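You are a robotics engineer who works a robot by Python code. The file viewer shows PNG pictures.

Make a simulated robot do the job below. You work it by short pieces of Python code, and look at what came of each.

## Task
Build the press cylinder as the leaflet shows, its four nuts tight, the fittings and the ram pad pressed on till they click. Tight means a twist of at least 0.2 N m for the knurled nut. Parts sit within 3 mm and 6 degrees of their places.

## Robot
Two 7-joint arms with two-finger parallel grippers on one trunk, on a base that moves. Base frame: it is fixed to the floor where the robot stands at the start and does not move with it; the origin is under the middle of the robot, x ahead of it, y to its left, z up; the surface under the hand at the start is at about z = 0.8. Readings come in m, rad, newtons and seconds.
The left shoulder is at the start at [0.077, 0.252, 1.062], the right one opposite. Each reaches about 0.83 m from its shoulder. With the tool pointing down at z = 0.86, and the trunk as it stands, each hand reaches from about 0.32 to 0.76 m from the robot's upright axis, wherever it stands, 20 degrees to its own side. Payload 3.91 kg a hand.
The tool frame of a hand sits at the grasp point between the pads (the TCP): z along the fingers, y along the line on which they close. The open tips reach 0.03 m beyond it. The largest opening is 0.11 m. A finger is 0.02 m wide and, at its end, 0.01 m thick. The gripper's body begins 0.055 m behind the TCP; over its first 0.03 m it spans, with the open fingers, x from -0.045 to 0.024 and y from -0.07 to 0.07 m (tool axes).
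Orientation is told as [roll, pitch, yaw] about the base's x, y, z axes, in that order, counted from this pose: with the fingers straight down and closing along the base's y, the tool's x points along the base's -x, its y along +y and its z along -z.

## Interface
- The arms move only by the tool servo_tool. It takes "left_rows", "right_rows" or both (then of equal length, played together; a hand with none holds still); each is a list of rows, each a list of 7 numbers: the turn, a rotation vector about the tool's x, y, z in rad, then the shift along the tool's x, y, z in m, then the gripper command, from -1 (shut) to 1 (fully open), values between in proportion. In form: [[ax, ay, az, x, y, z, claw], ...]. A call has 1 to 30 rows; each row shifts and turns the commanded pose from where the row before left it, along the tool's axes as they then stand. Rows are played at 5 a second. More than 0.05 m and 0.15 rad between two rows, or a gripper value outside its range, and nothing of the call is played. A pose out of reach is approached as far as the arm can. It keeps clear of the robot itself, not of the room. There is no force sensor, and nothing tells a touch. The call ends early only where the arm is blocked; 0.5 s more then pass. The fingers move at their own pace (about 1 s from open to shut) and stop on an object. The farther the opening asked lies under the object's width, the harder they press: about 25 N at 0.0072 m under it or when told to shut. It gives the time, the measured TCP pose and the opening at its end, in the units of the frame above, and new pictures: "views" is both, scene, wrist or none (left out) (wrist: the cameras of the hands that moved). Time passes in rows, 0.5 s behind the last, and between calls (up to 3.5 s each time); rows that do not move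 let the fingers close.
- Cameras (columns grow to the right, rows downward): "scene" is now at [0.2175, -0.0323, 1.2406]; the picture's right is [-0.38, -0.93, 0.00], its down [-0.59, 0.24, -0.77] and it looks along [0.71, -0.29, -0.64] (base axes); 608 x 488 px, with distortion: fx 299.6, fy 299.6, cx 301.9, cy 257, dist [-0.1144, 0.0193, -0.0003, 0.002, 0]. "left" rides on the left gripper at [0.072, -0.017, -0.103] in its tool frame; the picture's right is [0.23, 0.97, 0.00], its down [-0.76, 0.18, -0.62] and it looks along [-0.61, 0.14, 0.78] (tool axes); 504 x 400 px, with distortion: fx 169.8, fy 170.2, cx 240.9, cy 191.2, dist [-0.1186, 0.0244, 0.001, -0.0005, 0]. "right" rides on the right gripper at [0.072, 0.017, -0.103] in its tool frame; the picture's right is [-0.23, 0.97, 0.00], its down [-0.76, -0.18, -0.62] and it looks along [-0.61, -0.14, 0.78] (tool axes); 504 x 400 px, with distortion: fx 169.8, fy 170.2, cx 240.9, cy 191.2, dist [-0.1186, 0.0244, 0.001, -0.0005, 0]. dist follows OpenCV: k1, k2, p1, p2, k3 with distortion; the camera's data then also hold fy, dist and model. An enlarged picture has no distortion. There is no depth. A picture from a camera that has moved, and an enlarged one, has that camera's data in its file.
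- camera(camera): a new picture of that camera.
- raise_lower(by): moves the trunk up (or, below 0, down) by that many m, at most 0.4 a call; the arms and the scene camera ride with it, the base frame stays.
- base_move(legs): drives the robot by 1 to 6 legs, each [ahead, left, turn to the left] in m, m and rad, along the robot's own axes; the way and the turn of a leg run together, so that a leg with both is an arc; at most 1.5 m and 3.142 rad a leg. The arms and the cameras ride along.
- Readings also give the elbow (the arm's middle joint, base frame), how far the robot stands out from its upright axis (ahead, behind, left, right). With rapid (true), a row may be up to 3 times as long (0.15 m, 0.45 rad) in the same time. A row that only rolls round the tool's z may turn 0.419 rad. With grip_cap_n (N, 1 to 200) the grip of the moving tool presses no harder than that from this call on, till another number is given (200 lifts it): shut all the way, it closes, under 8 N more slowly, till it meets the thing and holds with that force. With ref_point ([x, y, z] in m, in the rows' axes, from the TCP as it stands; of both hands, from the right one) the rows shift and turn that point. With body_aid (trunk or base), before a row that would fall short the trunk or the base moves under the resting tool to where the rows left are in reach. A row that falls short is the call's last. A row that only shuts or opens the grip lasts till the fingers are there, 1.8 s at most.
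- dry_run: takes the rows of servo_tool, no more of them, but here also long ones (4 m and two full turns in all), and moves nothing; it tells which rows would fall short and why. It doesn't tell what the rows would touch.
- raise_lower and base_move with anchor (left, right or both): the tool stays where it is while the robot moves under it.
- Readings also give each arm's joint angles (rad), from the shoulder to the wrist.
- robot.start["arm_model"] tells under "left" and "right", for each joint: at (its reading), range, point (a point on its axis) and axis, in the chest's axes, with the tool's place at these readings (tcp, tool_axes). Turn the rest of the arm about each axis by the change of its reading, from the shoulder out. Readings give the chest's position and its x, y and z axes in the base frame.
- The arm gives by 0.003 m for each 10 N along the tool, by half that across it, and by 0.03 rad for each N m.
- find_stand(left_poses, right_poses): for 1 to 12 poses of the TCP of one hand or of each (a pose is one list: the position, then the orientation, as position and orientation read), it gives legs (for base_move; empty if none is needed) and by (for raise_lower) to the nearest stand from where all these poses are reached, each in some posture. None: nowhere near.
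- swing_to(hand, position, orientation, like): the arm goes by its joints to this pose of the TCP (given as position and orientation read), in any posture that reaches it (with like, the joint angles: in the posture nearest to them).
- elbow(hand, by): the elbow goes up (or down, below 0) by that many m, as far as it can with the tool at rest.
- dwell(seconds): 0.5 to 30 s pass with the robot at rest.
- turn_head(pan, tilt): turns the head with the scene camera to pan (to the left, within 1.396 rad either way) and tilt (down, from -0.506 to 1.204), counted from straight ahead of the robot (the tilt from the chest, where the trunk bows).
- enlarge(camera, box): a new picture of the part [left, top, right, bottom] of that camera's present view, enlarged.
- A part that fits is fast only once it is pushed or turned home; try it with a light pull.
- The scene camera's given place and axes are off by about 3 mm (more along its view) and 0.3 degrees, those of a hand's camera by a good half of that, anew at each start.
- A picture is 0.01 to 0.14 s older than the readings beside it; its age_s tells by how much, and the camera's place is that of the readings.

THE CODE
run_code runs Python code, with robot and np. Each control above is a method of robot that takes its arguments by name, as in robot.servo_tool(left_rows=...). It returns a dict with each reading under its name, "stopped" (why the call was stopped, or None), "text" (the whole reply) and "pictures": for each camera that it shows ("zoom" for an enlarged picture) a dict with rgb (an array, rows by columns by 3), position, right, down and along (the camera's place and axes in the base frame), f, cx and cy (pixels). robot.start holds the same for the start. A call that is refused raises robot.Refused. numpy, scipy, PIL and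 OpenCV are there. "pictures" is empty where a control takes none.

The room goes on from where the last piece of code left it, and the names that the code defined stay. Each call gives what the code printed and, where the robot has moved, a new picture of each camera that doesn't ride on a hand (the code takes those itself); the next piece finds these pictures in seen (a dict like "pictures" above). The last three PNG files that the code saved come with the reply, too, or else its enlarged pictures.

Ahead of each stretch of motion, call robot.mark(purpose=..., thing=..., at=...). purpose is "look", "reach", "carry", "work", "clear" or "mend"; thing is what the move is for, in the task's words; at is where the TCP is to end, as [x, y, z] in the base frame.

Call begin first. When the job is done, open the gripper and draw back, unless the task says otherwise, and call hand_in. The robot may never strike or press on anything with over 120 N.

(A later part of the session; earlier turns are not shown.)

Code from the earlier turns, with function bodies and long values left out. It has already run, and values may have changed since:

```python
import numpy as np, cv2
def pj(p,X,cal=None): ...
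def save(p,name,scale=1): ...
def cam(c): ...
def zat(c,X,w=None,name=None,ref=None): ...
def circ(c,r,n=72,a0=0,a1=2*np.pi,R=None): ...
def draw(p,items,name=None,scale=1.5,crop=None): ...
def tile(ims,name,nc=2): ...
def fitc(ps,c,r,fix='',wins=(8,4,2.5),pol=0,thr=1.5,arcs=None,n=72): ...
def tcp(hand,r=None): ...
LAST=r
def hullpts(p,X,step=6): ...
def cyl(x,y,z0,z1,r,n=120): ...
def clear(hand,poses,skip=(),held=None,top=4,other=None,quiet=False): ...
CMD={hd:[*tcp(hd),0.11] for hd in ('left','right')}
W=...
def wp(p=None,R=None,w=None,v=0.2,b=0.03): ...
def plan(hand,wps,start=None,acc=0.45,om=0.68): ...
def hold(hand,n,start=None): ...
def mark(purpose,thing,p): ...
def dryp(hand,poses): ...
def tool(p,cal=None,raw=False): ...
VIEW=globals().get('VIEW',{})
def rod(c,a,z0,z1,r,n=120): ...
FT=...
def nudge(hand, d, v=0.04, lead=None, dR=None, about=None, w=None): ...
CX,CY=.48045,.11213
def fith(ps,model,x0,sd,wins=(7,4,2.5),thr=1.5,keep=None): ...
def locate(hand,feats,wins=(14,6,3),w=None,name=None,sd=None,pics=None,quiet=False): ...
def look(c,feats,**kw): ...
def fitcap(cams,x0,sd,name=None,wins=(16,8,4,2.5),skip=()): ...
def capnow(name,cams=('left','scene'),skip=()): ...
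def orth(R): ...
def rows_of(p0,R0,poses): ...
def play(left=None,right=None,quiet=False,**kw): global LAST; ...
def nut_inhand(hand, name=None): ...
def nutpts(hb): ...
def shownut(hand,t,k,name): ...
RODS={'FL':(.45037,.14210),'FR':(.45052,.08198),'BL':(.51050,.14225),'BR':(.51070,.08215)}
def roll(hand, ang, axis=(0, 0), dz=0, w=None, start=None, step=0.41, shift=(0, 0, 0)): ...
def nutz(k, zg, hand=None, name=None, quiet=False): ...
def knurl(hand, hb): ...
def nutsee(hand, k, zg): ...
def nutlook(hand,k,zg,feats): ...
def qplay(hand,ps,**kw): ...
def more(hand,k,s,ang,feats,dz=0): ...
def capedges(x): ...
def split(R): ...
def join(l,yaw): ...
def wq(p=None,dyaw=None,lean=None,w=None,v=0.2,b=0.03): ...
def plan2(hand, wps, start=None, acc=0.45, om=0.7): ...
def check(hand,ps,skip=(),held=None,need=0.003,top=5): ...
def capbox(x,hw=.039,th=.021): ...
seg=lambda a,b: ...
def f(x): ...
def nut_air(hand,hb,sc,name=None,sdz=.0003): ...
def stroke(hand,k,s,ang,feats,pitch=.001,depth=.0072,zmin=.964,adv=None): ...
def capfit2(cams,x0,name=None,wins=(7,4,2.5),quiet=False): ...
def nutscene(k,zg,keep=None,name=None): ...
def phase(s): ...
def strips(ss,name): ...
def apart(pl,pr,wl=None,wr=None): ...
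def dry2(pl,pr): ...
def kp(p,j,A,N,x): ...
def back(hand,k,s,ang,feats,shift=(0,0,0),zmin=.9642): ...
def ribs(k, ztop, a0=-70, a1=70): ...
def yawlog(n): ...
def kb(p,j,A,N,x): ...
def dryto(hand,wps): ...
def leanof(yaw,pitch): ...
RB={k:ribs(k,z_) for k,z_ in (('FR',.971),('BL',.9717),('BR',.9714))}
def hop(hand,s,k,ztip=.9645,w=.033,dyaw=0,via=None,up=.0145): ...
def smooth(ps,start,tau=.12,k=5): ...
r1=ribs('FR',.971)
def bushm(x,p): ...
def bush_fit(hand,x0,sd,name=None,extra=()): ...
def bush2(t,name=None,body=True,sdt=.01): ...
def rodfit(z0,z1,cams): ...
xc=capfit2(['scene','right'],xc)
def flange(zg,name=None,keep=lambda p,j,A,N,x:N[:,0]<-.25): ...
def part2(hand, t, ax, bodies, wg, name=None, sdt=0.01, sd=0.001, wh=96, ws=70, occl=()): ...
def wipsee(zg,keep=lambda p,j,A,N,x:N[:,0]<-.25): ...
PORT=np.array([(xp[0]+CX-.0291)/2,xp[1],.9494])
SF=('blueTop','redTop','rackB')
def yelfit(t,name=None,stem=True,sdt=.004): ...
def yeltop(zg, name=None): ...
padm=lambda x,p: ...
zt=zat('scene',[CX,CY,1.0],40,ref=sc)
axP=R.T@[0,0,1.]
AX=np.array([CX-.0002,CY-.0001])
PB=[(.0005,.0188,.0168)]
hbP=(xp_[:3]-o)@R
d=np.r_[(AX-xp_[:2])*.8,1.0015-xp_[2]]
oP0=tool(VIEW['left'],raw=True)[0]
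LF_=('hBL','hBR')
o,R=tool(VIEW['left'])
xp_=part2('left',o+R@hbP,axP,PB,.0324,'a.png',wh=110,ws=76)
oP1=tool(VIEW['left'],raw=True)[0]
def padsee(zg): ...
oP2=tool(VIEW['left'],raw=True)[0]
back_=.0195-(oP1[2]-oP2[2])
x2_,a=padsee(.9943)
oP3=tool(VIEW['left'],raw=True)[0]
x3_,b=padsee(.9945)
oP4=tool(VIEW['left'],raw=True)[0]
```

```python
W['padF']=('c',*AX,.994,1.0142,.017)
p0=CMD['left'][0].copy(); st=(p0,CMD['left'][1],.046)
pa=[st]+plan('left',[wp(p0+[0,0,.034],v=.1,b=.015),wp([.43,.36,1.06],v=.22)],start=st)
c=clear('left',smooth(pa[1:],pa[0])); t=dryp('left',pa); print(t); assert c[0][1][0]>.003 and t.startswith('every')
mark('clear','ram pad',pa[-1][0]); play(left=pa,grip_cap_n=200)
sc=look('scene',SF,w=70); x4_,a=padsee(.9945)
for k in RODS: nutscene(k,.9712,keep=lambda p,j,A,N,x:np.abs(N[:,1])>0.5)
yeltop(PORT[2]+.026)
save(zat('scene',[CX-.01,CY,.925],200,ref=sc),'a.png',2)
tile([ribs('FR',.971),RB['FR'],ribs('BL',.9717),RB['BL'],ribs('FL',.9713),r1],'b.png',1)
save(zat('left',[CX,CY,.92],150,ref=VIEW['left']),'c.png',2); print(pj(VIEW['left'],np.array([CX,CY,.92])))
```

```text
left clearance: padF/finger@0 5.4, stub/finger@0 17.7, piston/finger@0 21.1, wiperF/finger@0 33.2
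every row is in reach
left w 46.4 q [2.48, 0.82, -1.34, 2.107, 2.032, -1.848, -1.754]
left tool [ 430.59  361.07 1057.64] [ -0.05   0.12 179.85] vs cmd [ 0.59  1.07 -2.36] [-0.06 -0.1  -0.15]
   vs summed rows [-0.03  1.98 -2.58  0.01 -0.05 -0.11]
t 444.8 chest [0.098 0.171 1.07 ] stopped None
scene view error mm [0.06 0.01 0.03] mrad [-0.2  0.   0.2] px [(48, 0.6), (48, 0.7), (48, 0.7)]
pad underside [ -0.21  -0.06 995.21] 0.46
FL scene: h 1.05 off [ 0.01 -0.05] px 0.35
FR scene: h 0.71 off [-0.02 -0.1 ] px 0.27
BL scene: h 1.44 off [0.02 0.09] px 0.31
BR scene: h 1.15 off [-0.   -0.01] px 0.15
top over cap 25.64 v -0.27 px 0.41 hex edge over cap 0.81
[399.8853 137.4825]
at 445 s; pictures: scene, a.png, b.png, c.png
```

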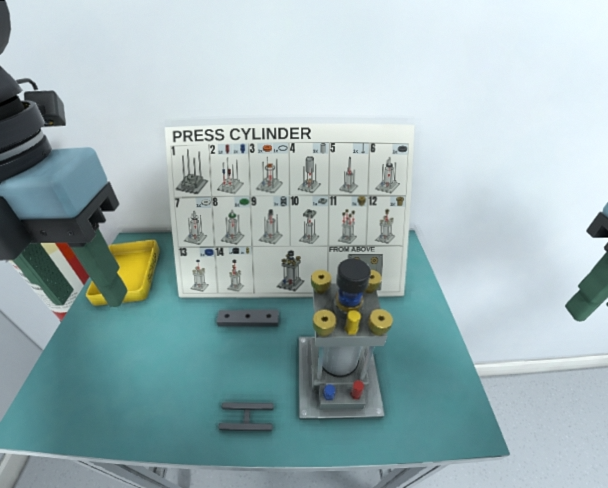

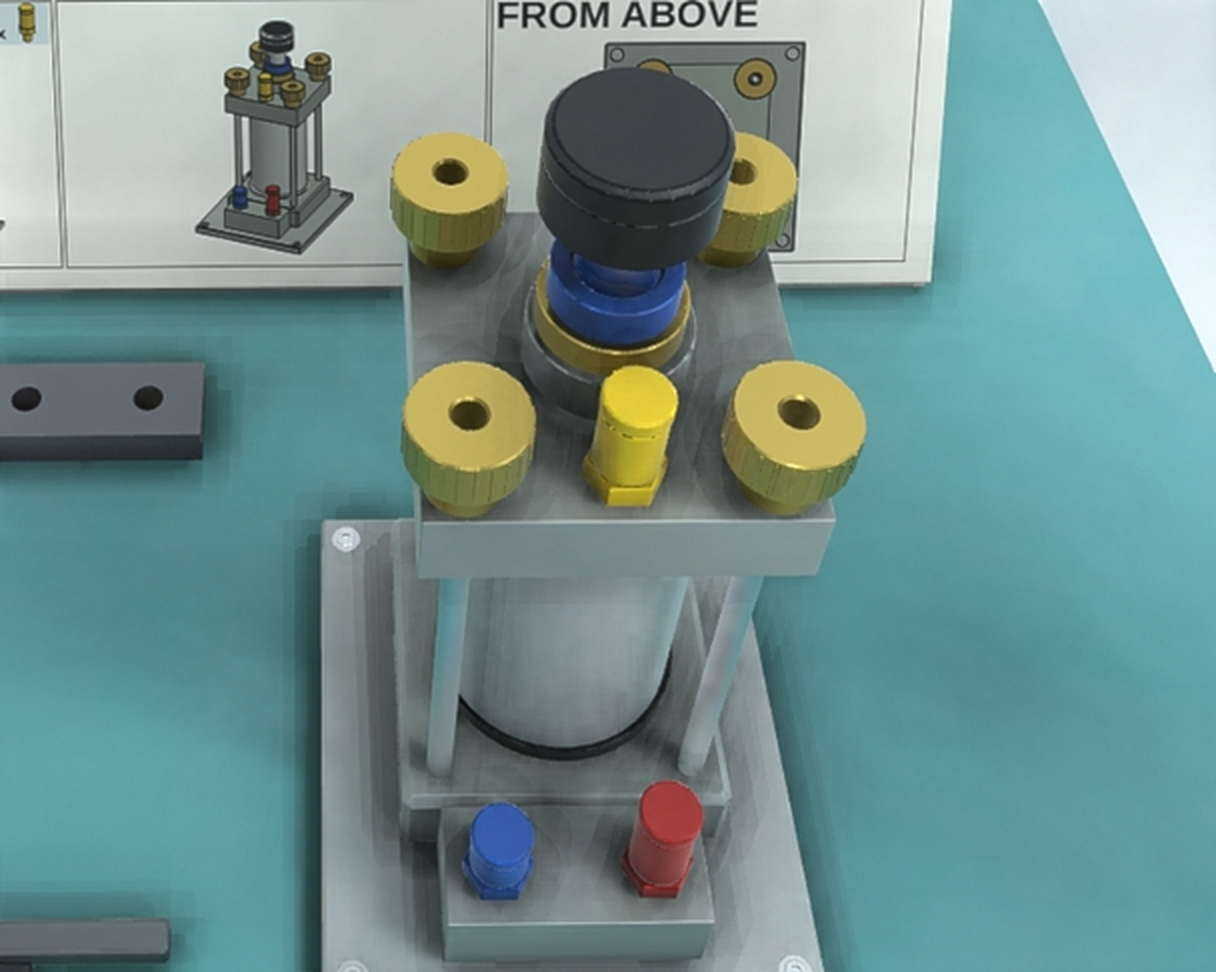

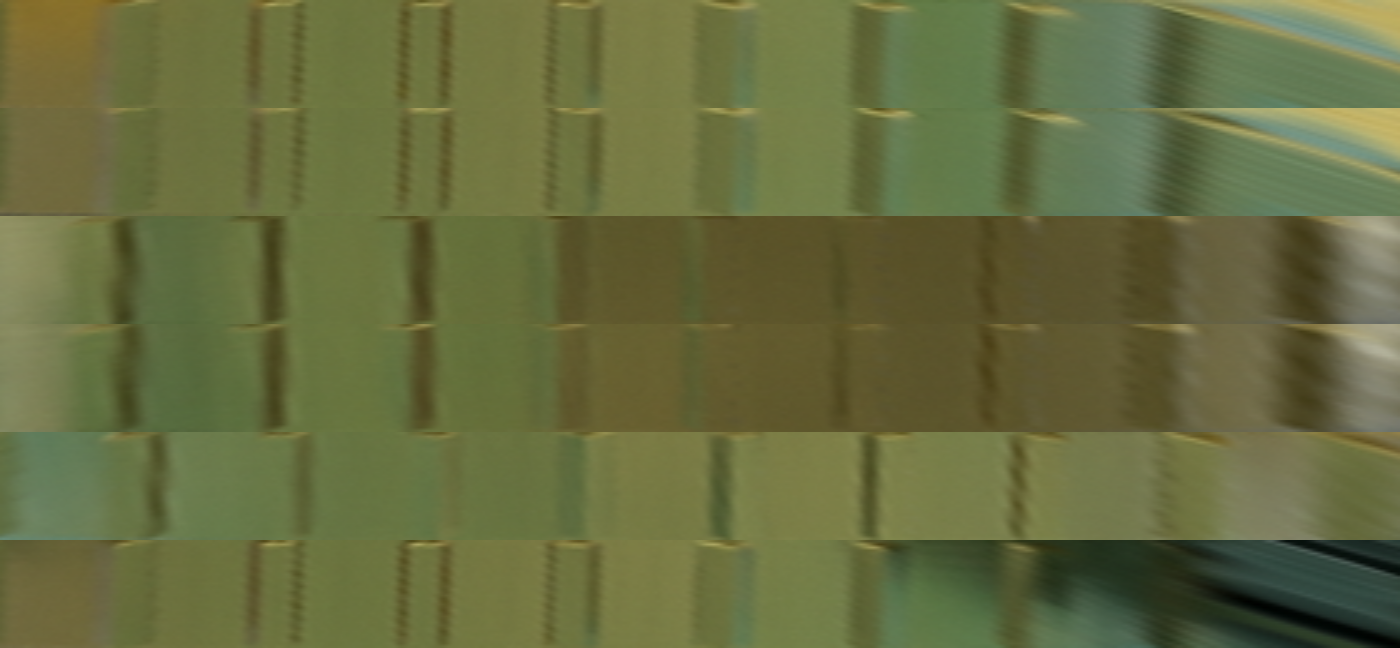

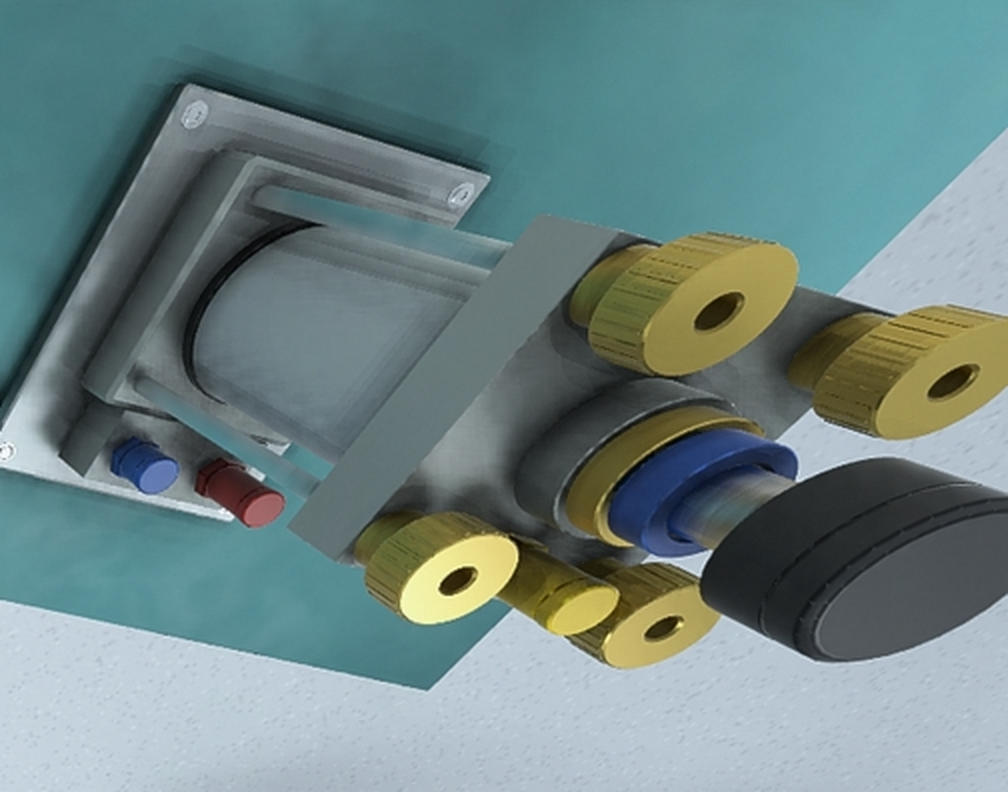

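```python
locate('left',[FT[k] for k in ('hFL','hBL','hBR','blueTop','redTop')])
zl=zat('left',[CX,CY,.99],84,ref=VIEW['left']); zs=zat('scene',[CX,CY,.99],84,ref=sc)
x,D,m=fith([zl,zs],lambda x,p:[rod(x[:3],[x[3],x[4],1],.0005,.0188,.0168)],[*AX,.995,0,0],[.001,.001,.002,.02,.02],wins=(10,5,3,2)); print('pad',np.round((x[:3]-[CX,CY,0])*1e3,2),np.round(np.degrees(x[3:]),2),round(m,2))
# the shoulder's height before the pad went on, from the picture taken then
xs_,E,m=fitc([zt],[CX+.0000,CY-.0001,.9932],.008,fix='xr',wins=(8,4,2.5),arcs=[(1.9,4.4)]); print('shoulder chamfer foot',np.round((xs_-[CX,CY,0,0])*1e3,2),m)
xs2,E,m=fitc([zt],[CX+.0000,CY-.0001,.9945],.0068,fix='x',wins=(5,3,2.5),arcs=[(1.6,4.7)]); print('shoulder face',np.round((xs2-[CX,CY,0,0])*1e3,2),m)
ov=[rod(x[:3],[x[3],x[4],1],.0005,.0188,.0168),cyl(*AX,.9697,.9776,.01293),cyl(CX-.00015,CY-.0005,.9617,.9691,.01485)]
tile([draw(z,[hullpts(z,X,9)[0] for X in ov],scale=1.55) for z in (zl,zs)],'a.png',2)
draw(zt,[circ(xs_[:3],xs_[3],60),circ(xs2[:3],xs2[3],60)],'b.png',1.5)
xc=capfit2(['scene','left'],xc)
save(sc,'c.png',2); print(LAST['text'])
```

```text
left view error mm [ 0.29 -0.04 -0.14] mrad [-0.1 -0.5  0.4] px [(48, 0.4), (48, 0.6), (45, 1.0), (48, 1.0), (48, 0.8)]
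pad [ -0.17  -0.29 995.16] [-0.17  1.76] 0.45
shoulder chamfer foot [  0.    -0.05 993.54   8.  ] 0.19723134845157547
shoulder face [  0.    -0.42 993.23   6.07] 0.6051414164146396
cap centre [  0.12  -0.3  949.68] tilt deg [-0.22  0.35 -0.06] px 0.61 top at rods {'FL': np.float64(949.74), 'FR': np.float64(949.98), 'BL': np.float64(949.37), 'BR': np.float64(949.61)}
t: 444.8
left_position: [0.5585, -0.0575, 1.0575]
left_orientation: [-0.001, 0.005, 2.339]
left_grip_width: 0.0464
left_joint angles: [2.48, 0.82, -1.34, 2.107, 2.032, -1.848, -1.754]
left_elbow: [0.7063, 0.1955, 1.15]
right_position: [0.2031, -0.3929, 1.036]
right_orientation: [0.001, -0.004, 2.348]
right_grip_width: 0.0401
right_joint angles: [2.613, 1.133, -1.555, 2.157, -1.141, 1.827, 1.066]
right_elbow: [-0.0866, -0.4439, 1.1357]
left joints allow a turn about the tool's z of: [1.222, -4.887]
trunk travel left (down, up): [-0.323, 0.191]
robot x, y, heading: [0.1477, 0.0939, -0.809]
stands out: [0.491, 0.312, 0.545, 0.607]
chest position: [0.1911, 0.0491, 1.07]
chest axes: [[0.5824, -0.6119, -0.5352], [0.7243, 0.6895, -0.0001], [0.369, -0.3876, 0.8447]]
head pan, tilt: [0.002, 0.75]
at 445 s; pictures: a.png, b.png, c.png
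```

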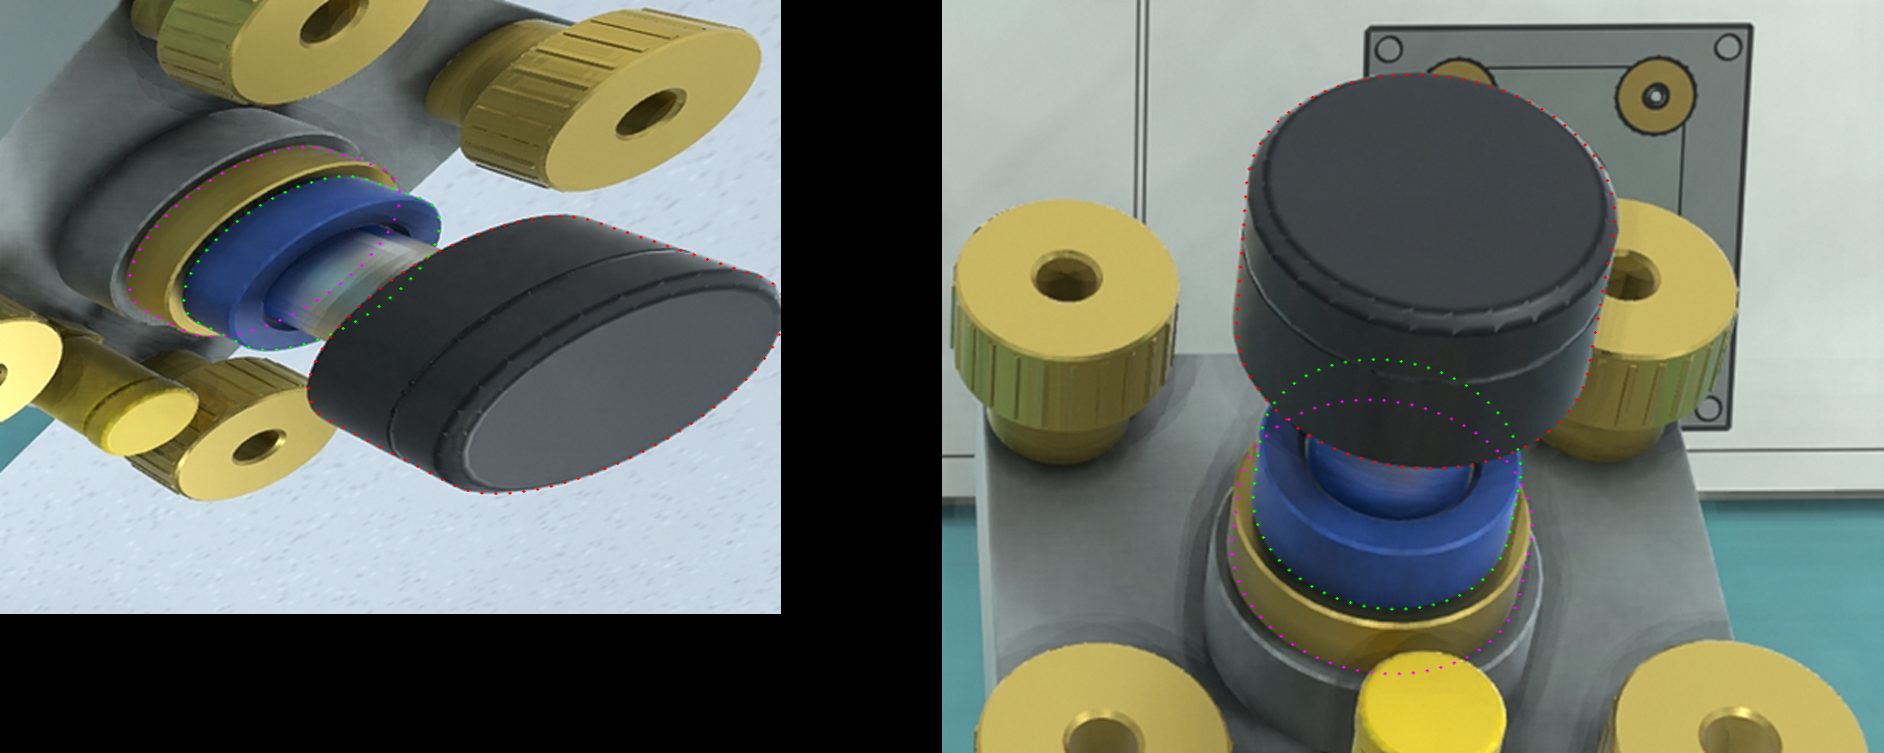

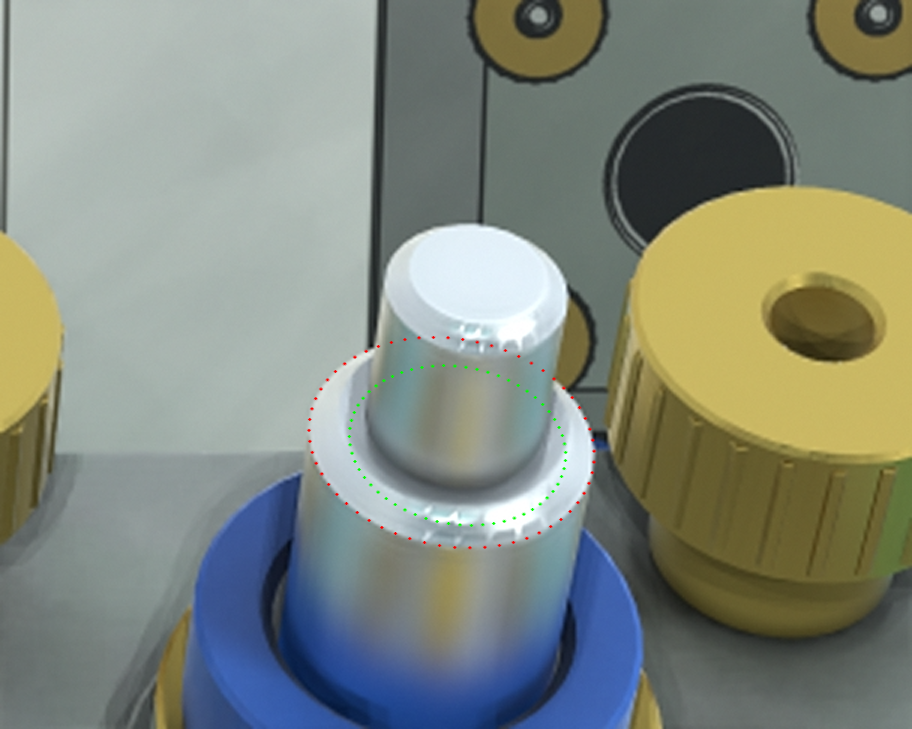

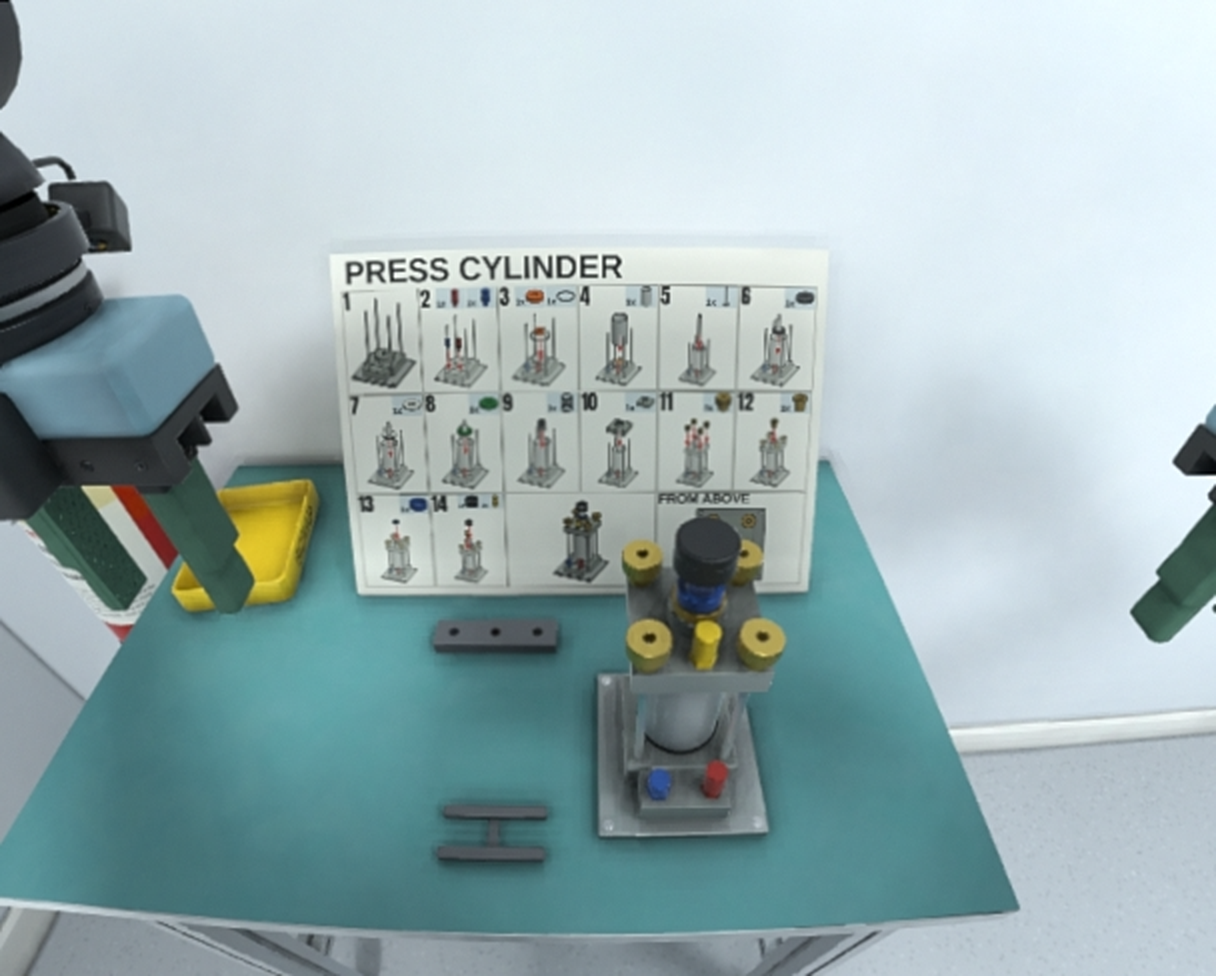

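Request:
hand_in()

```text
Handed in.
```

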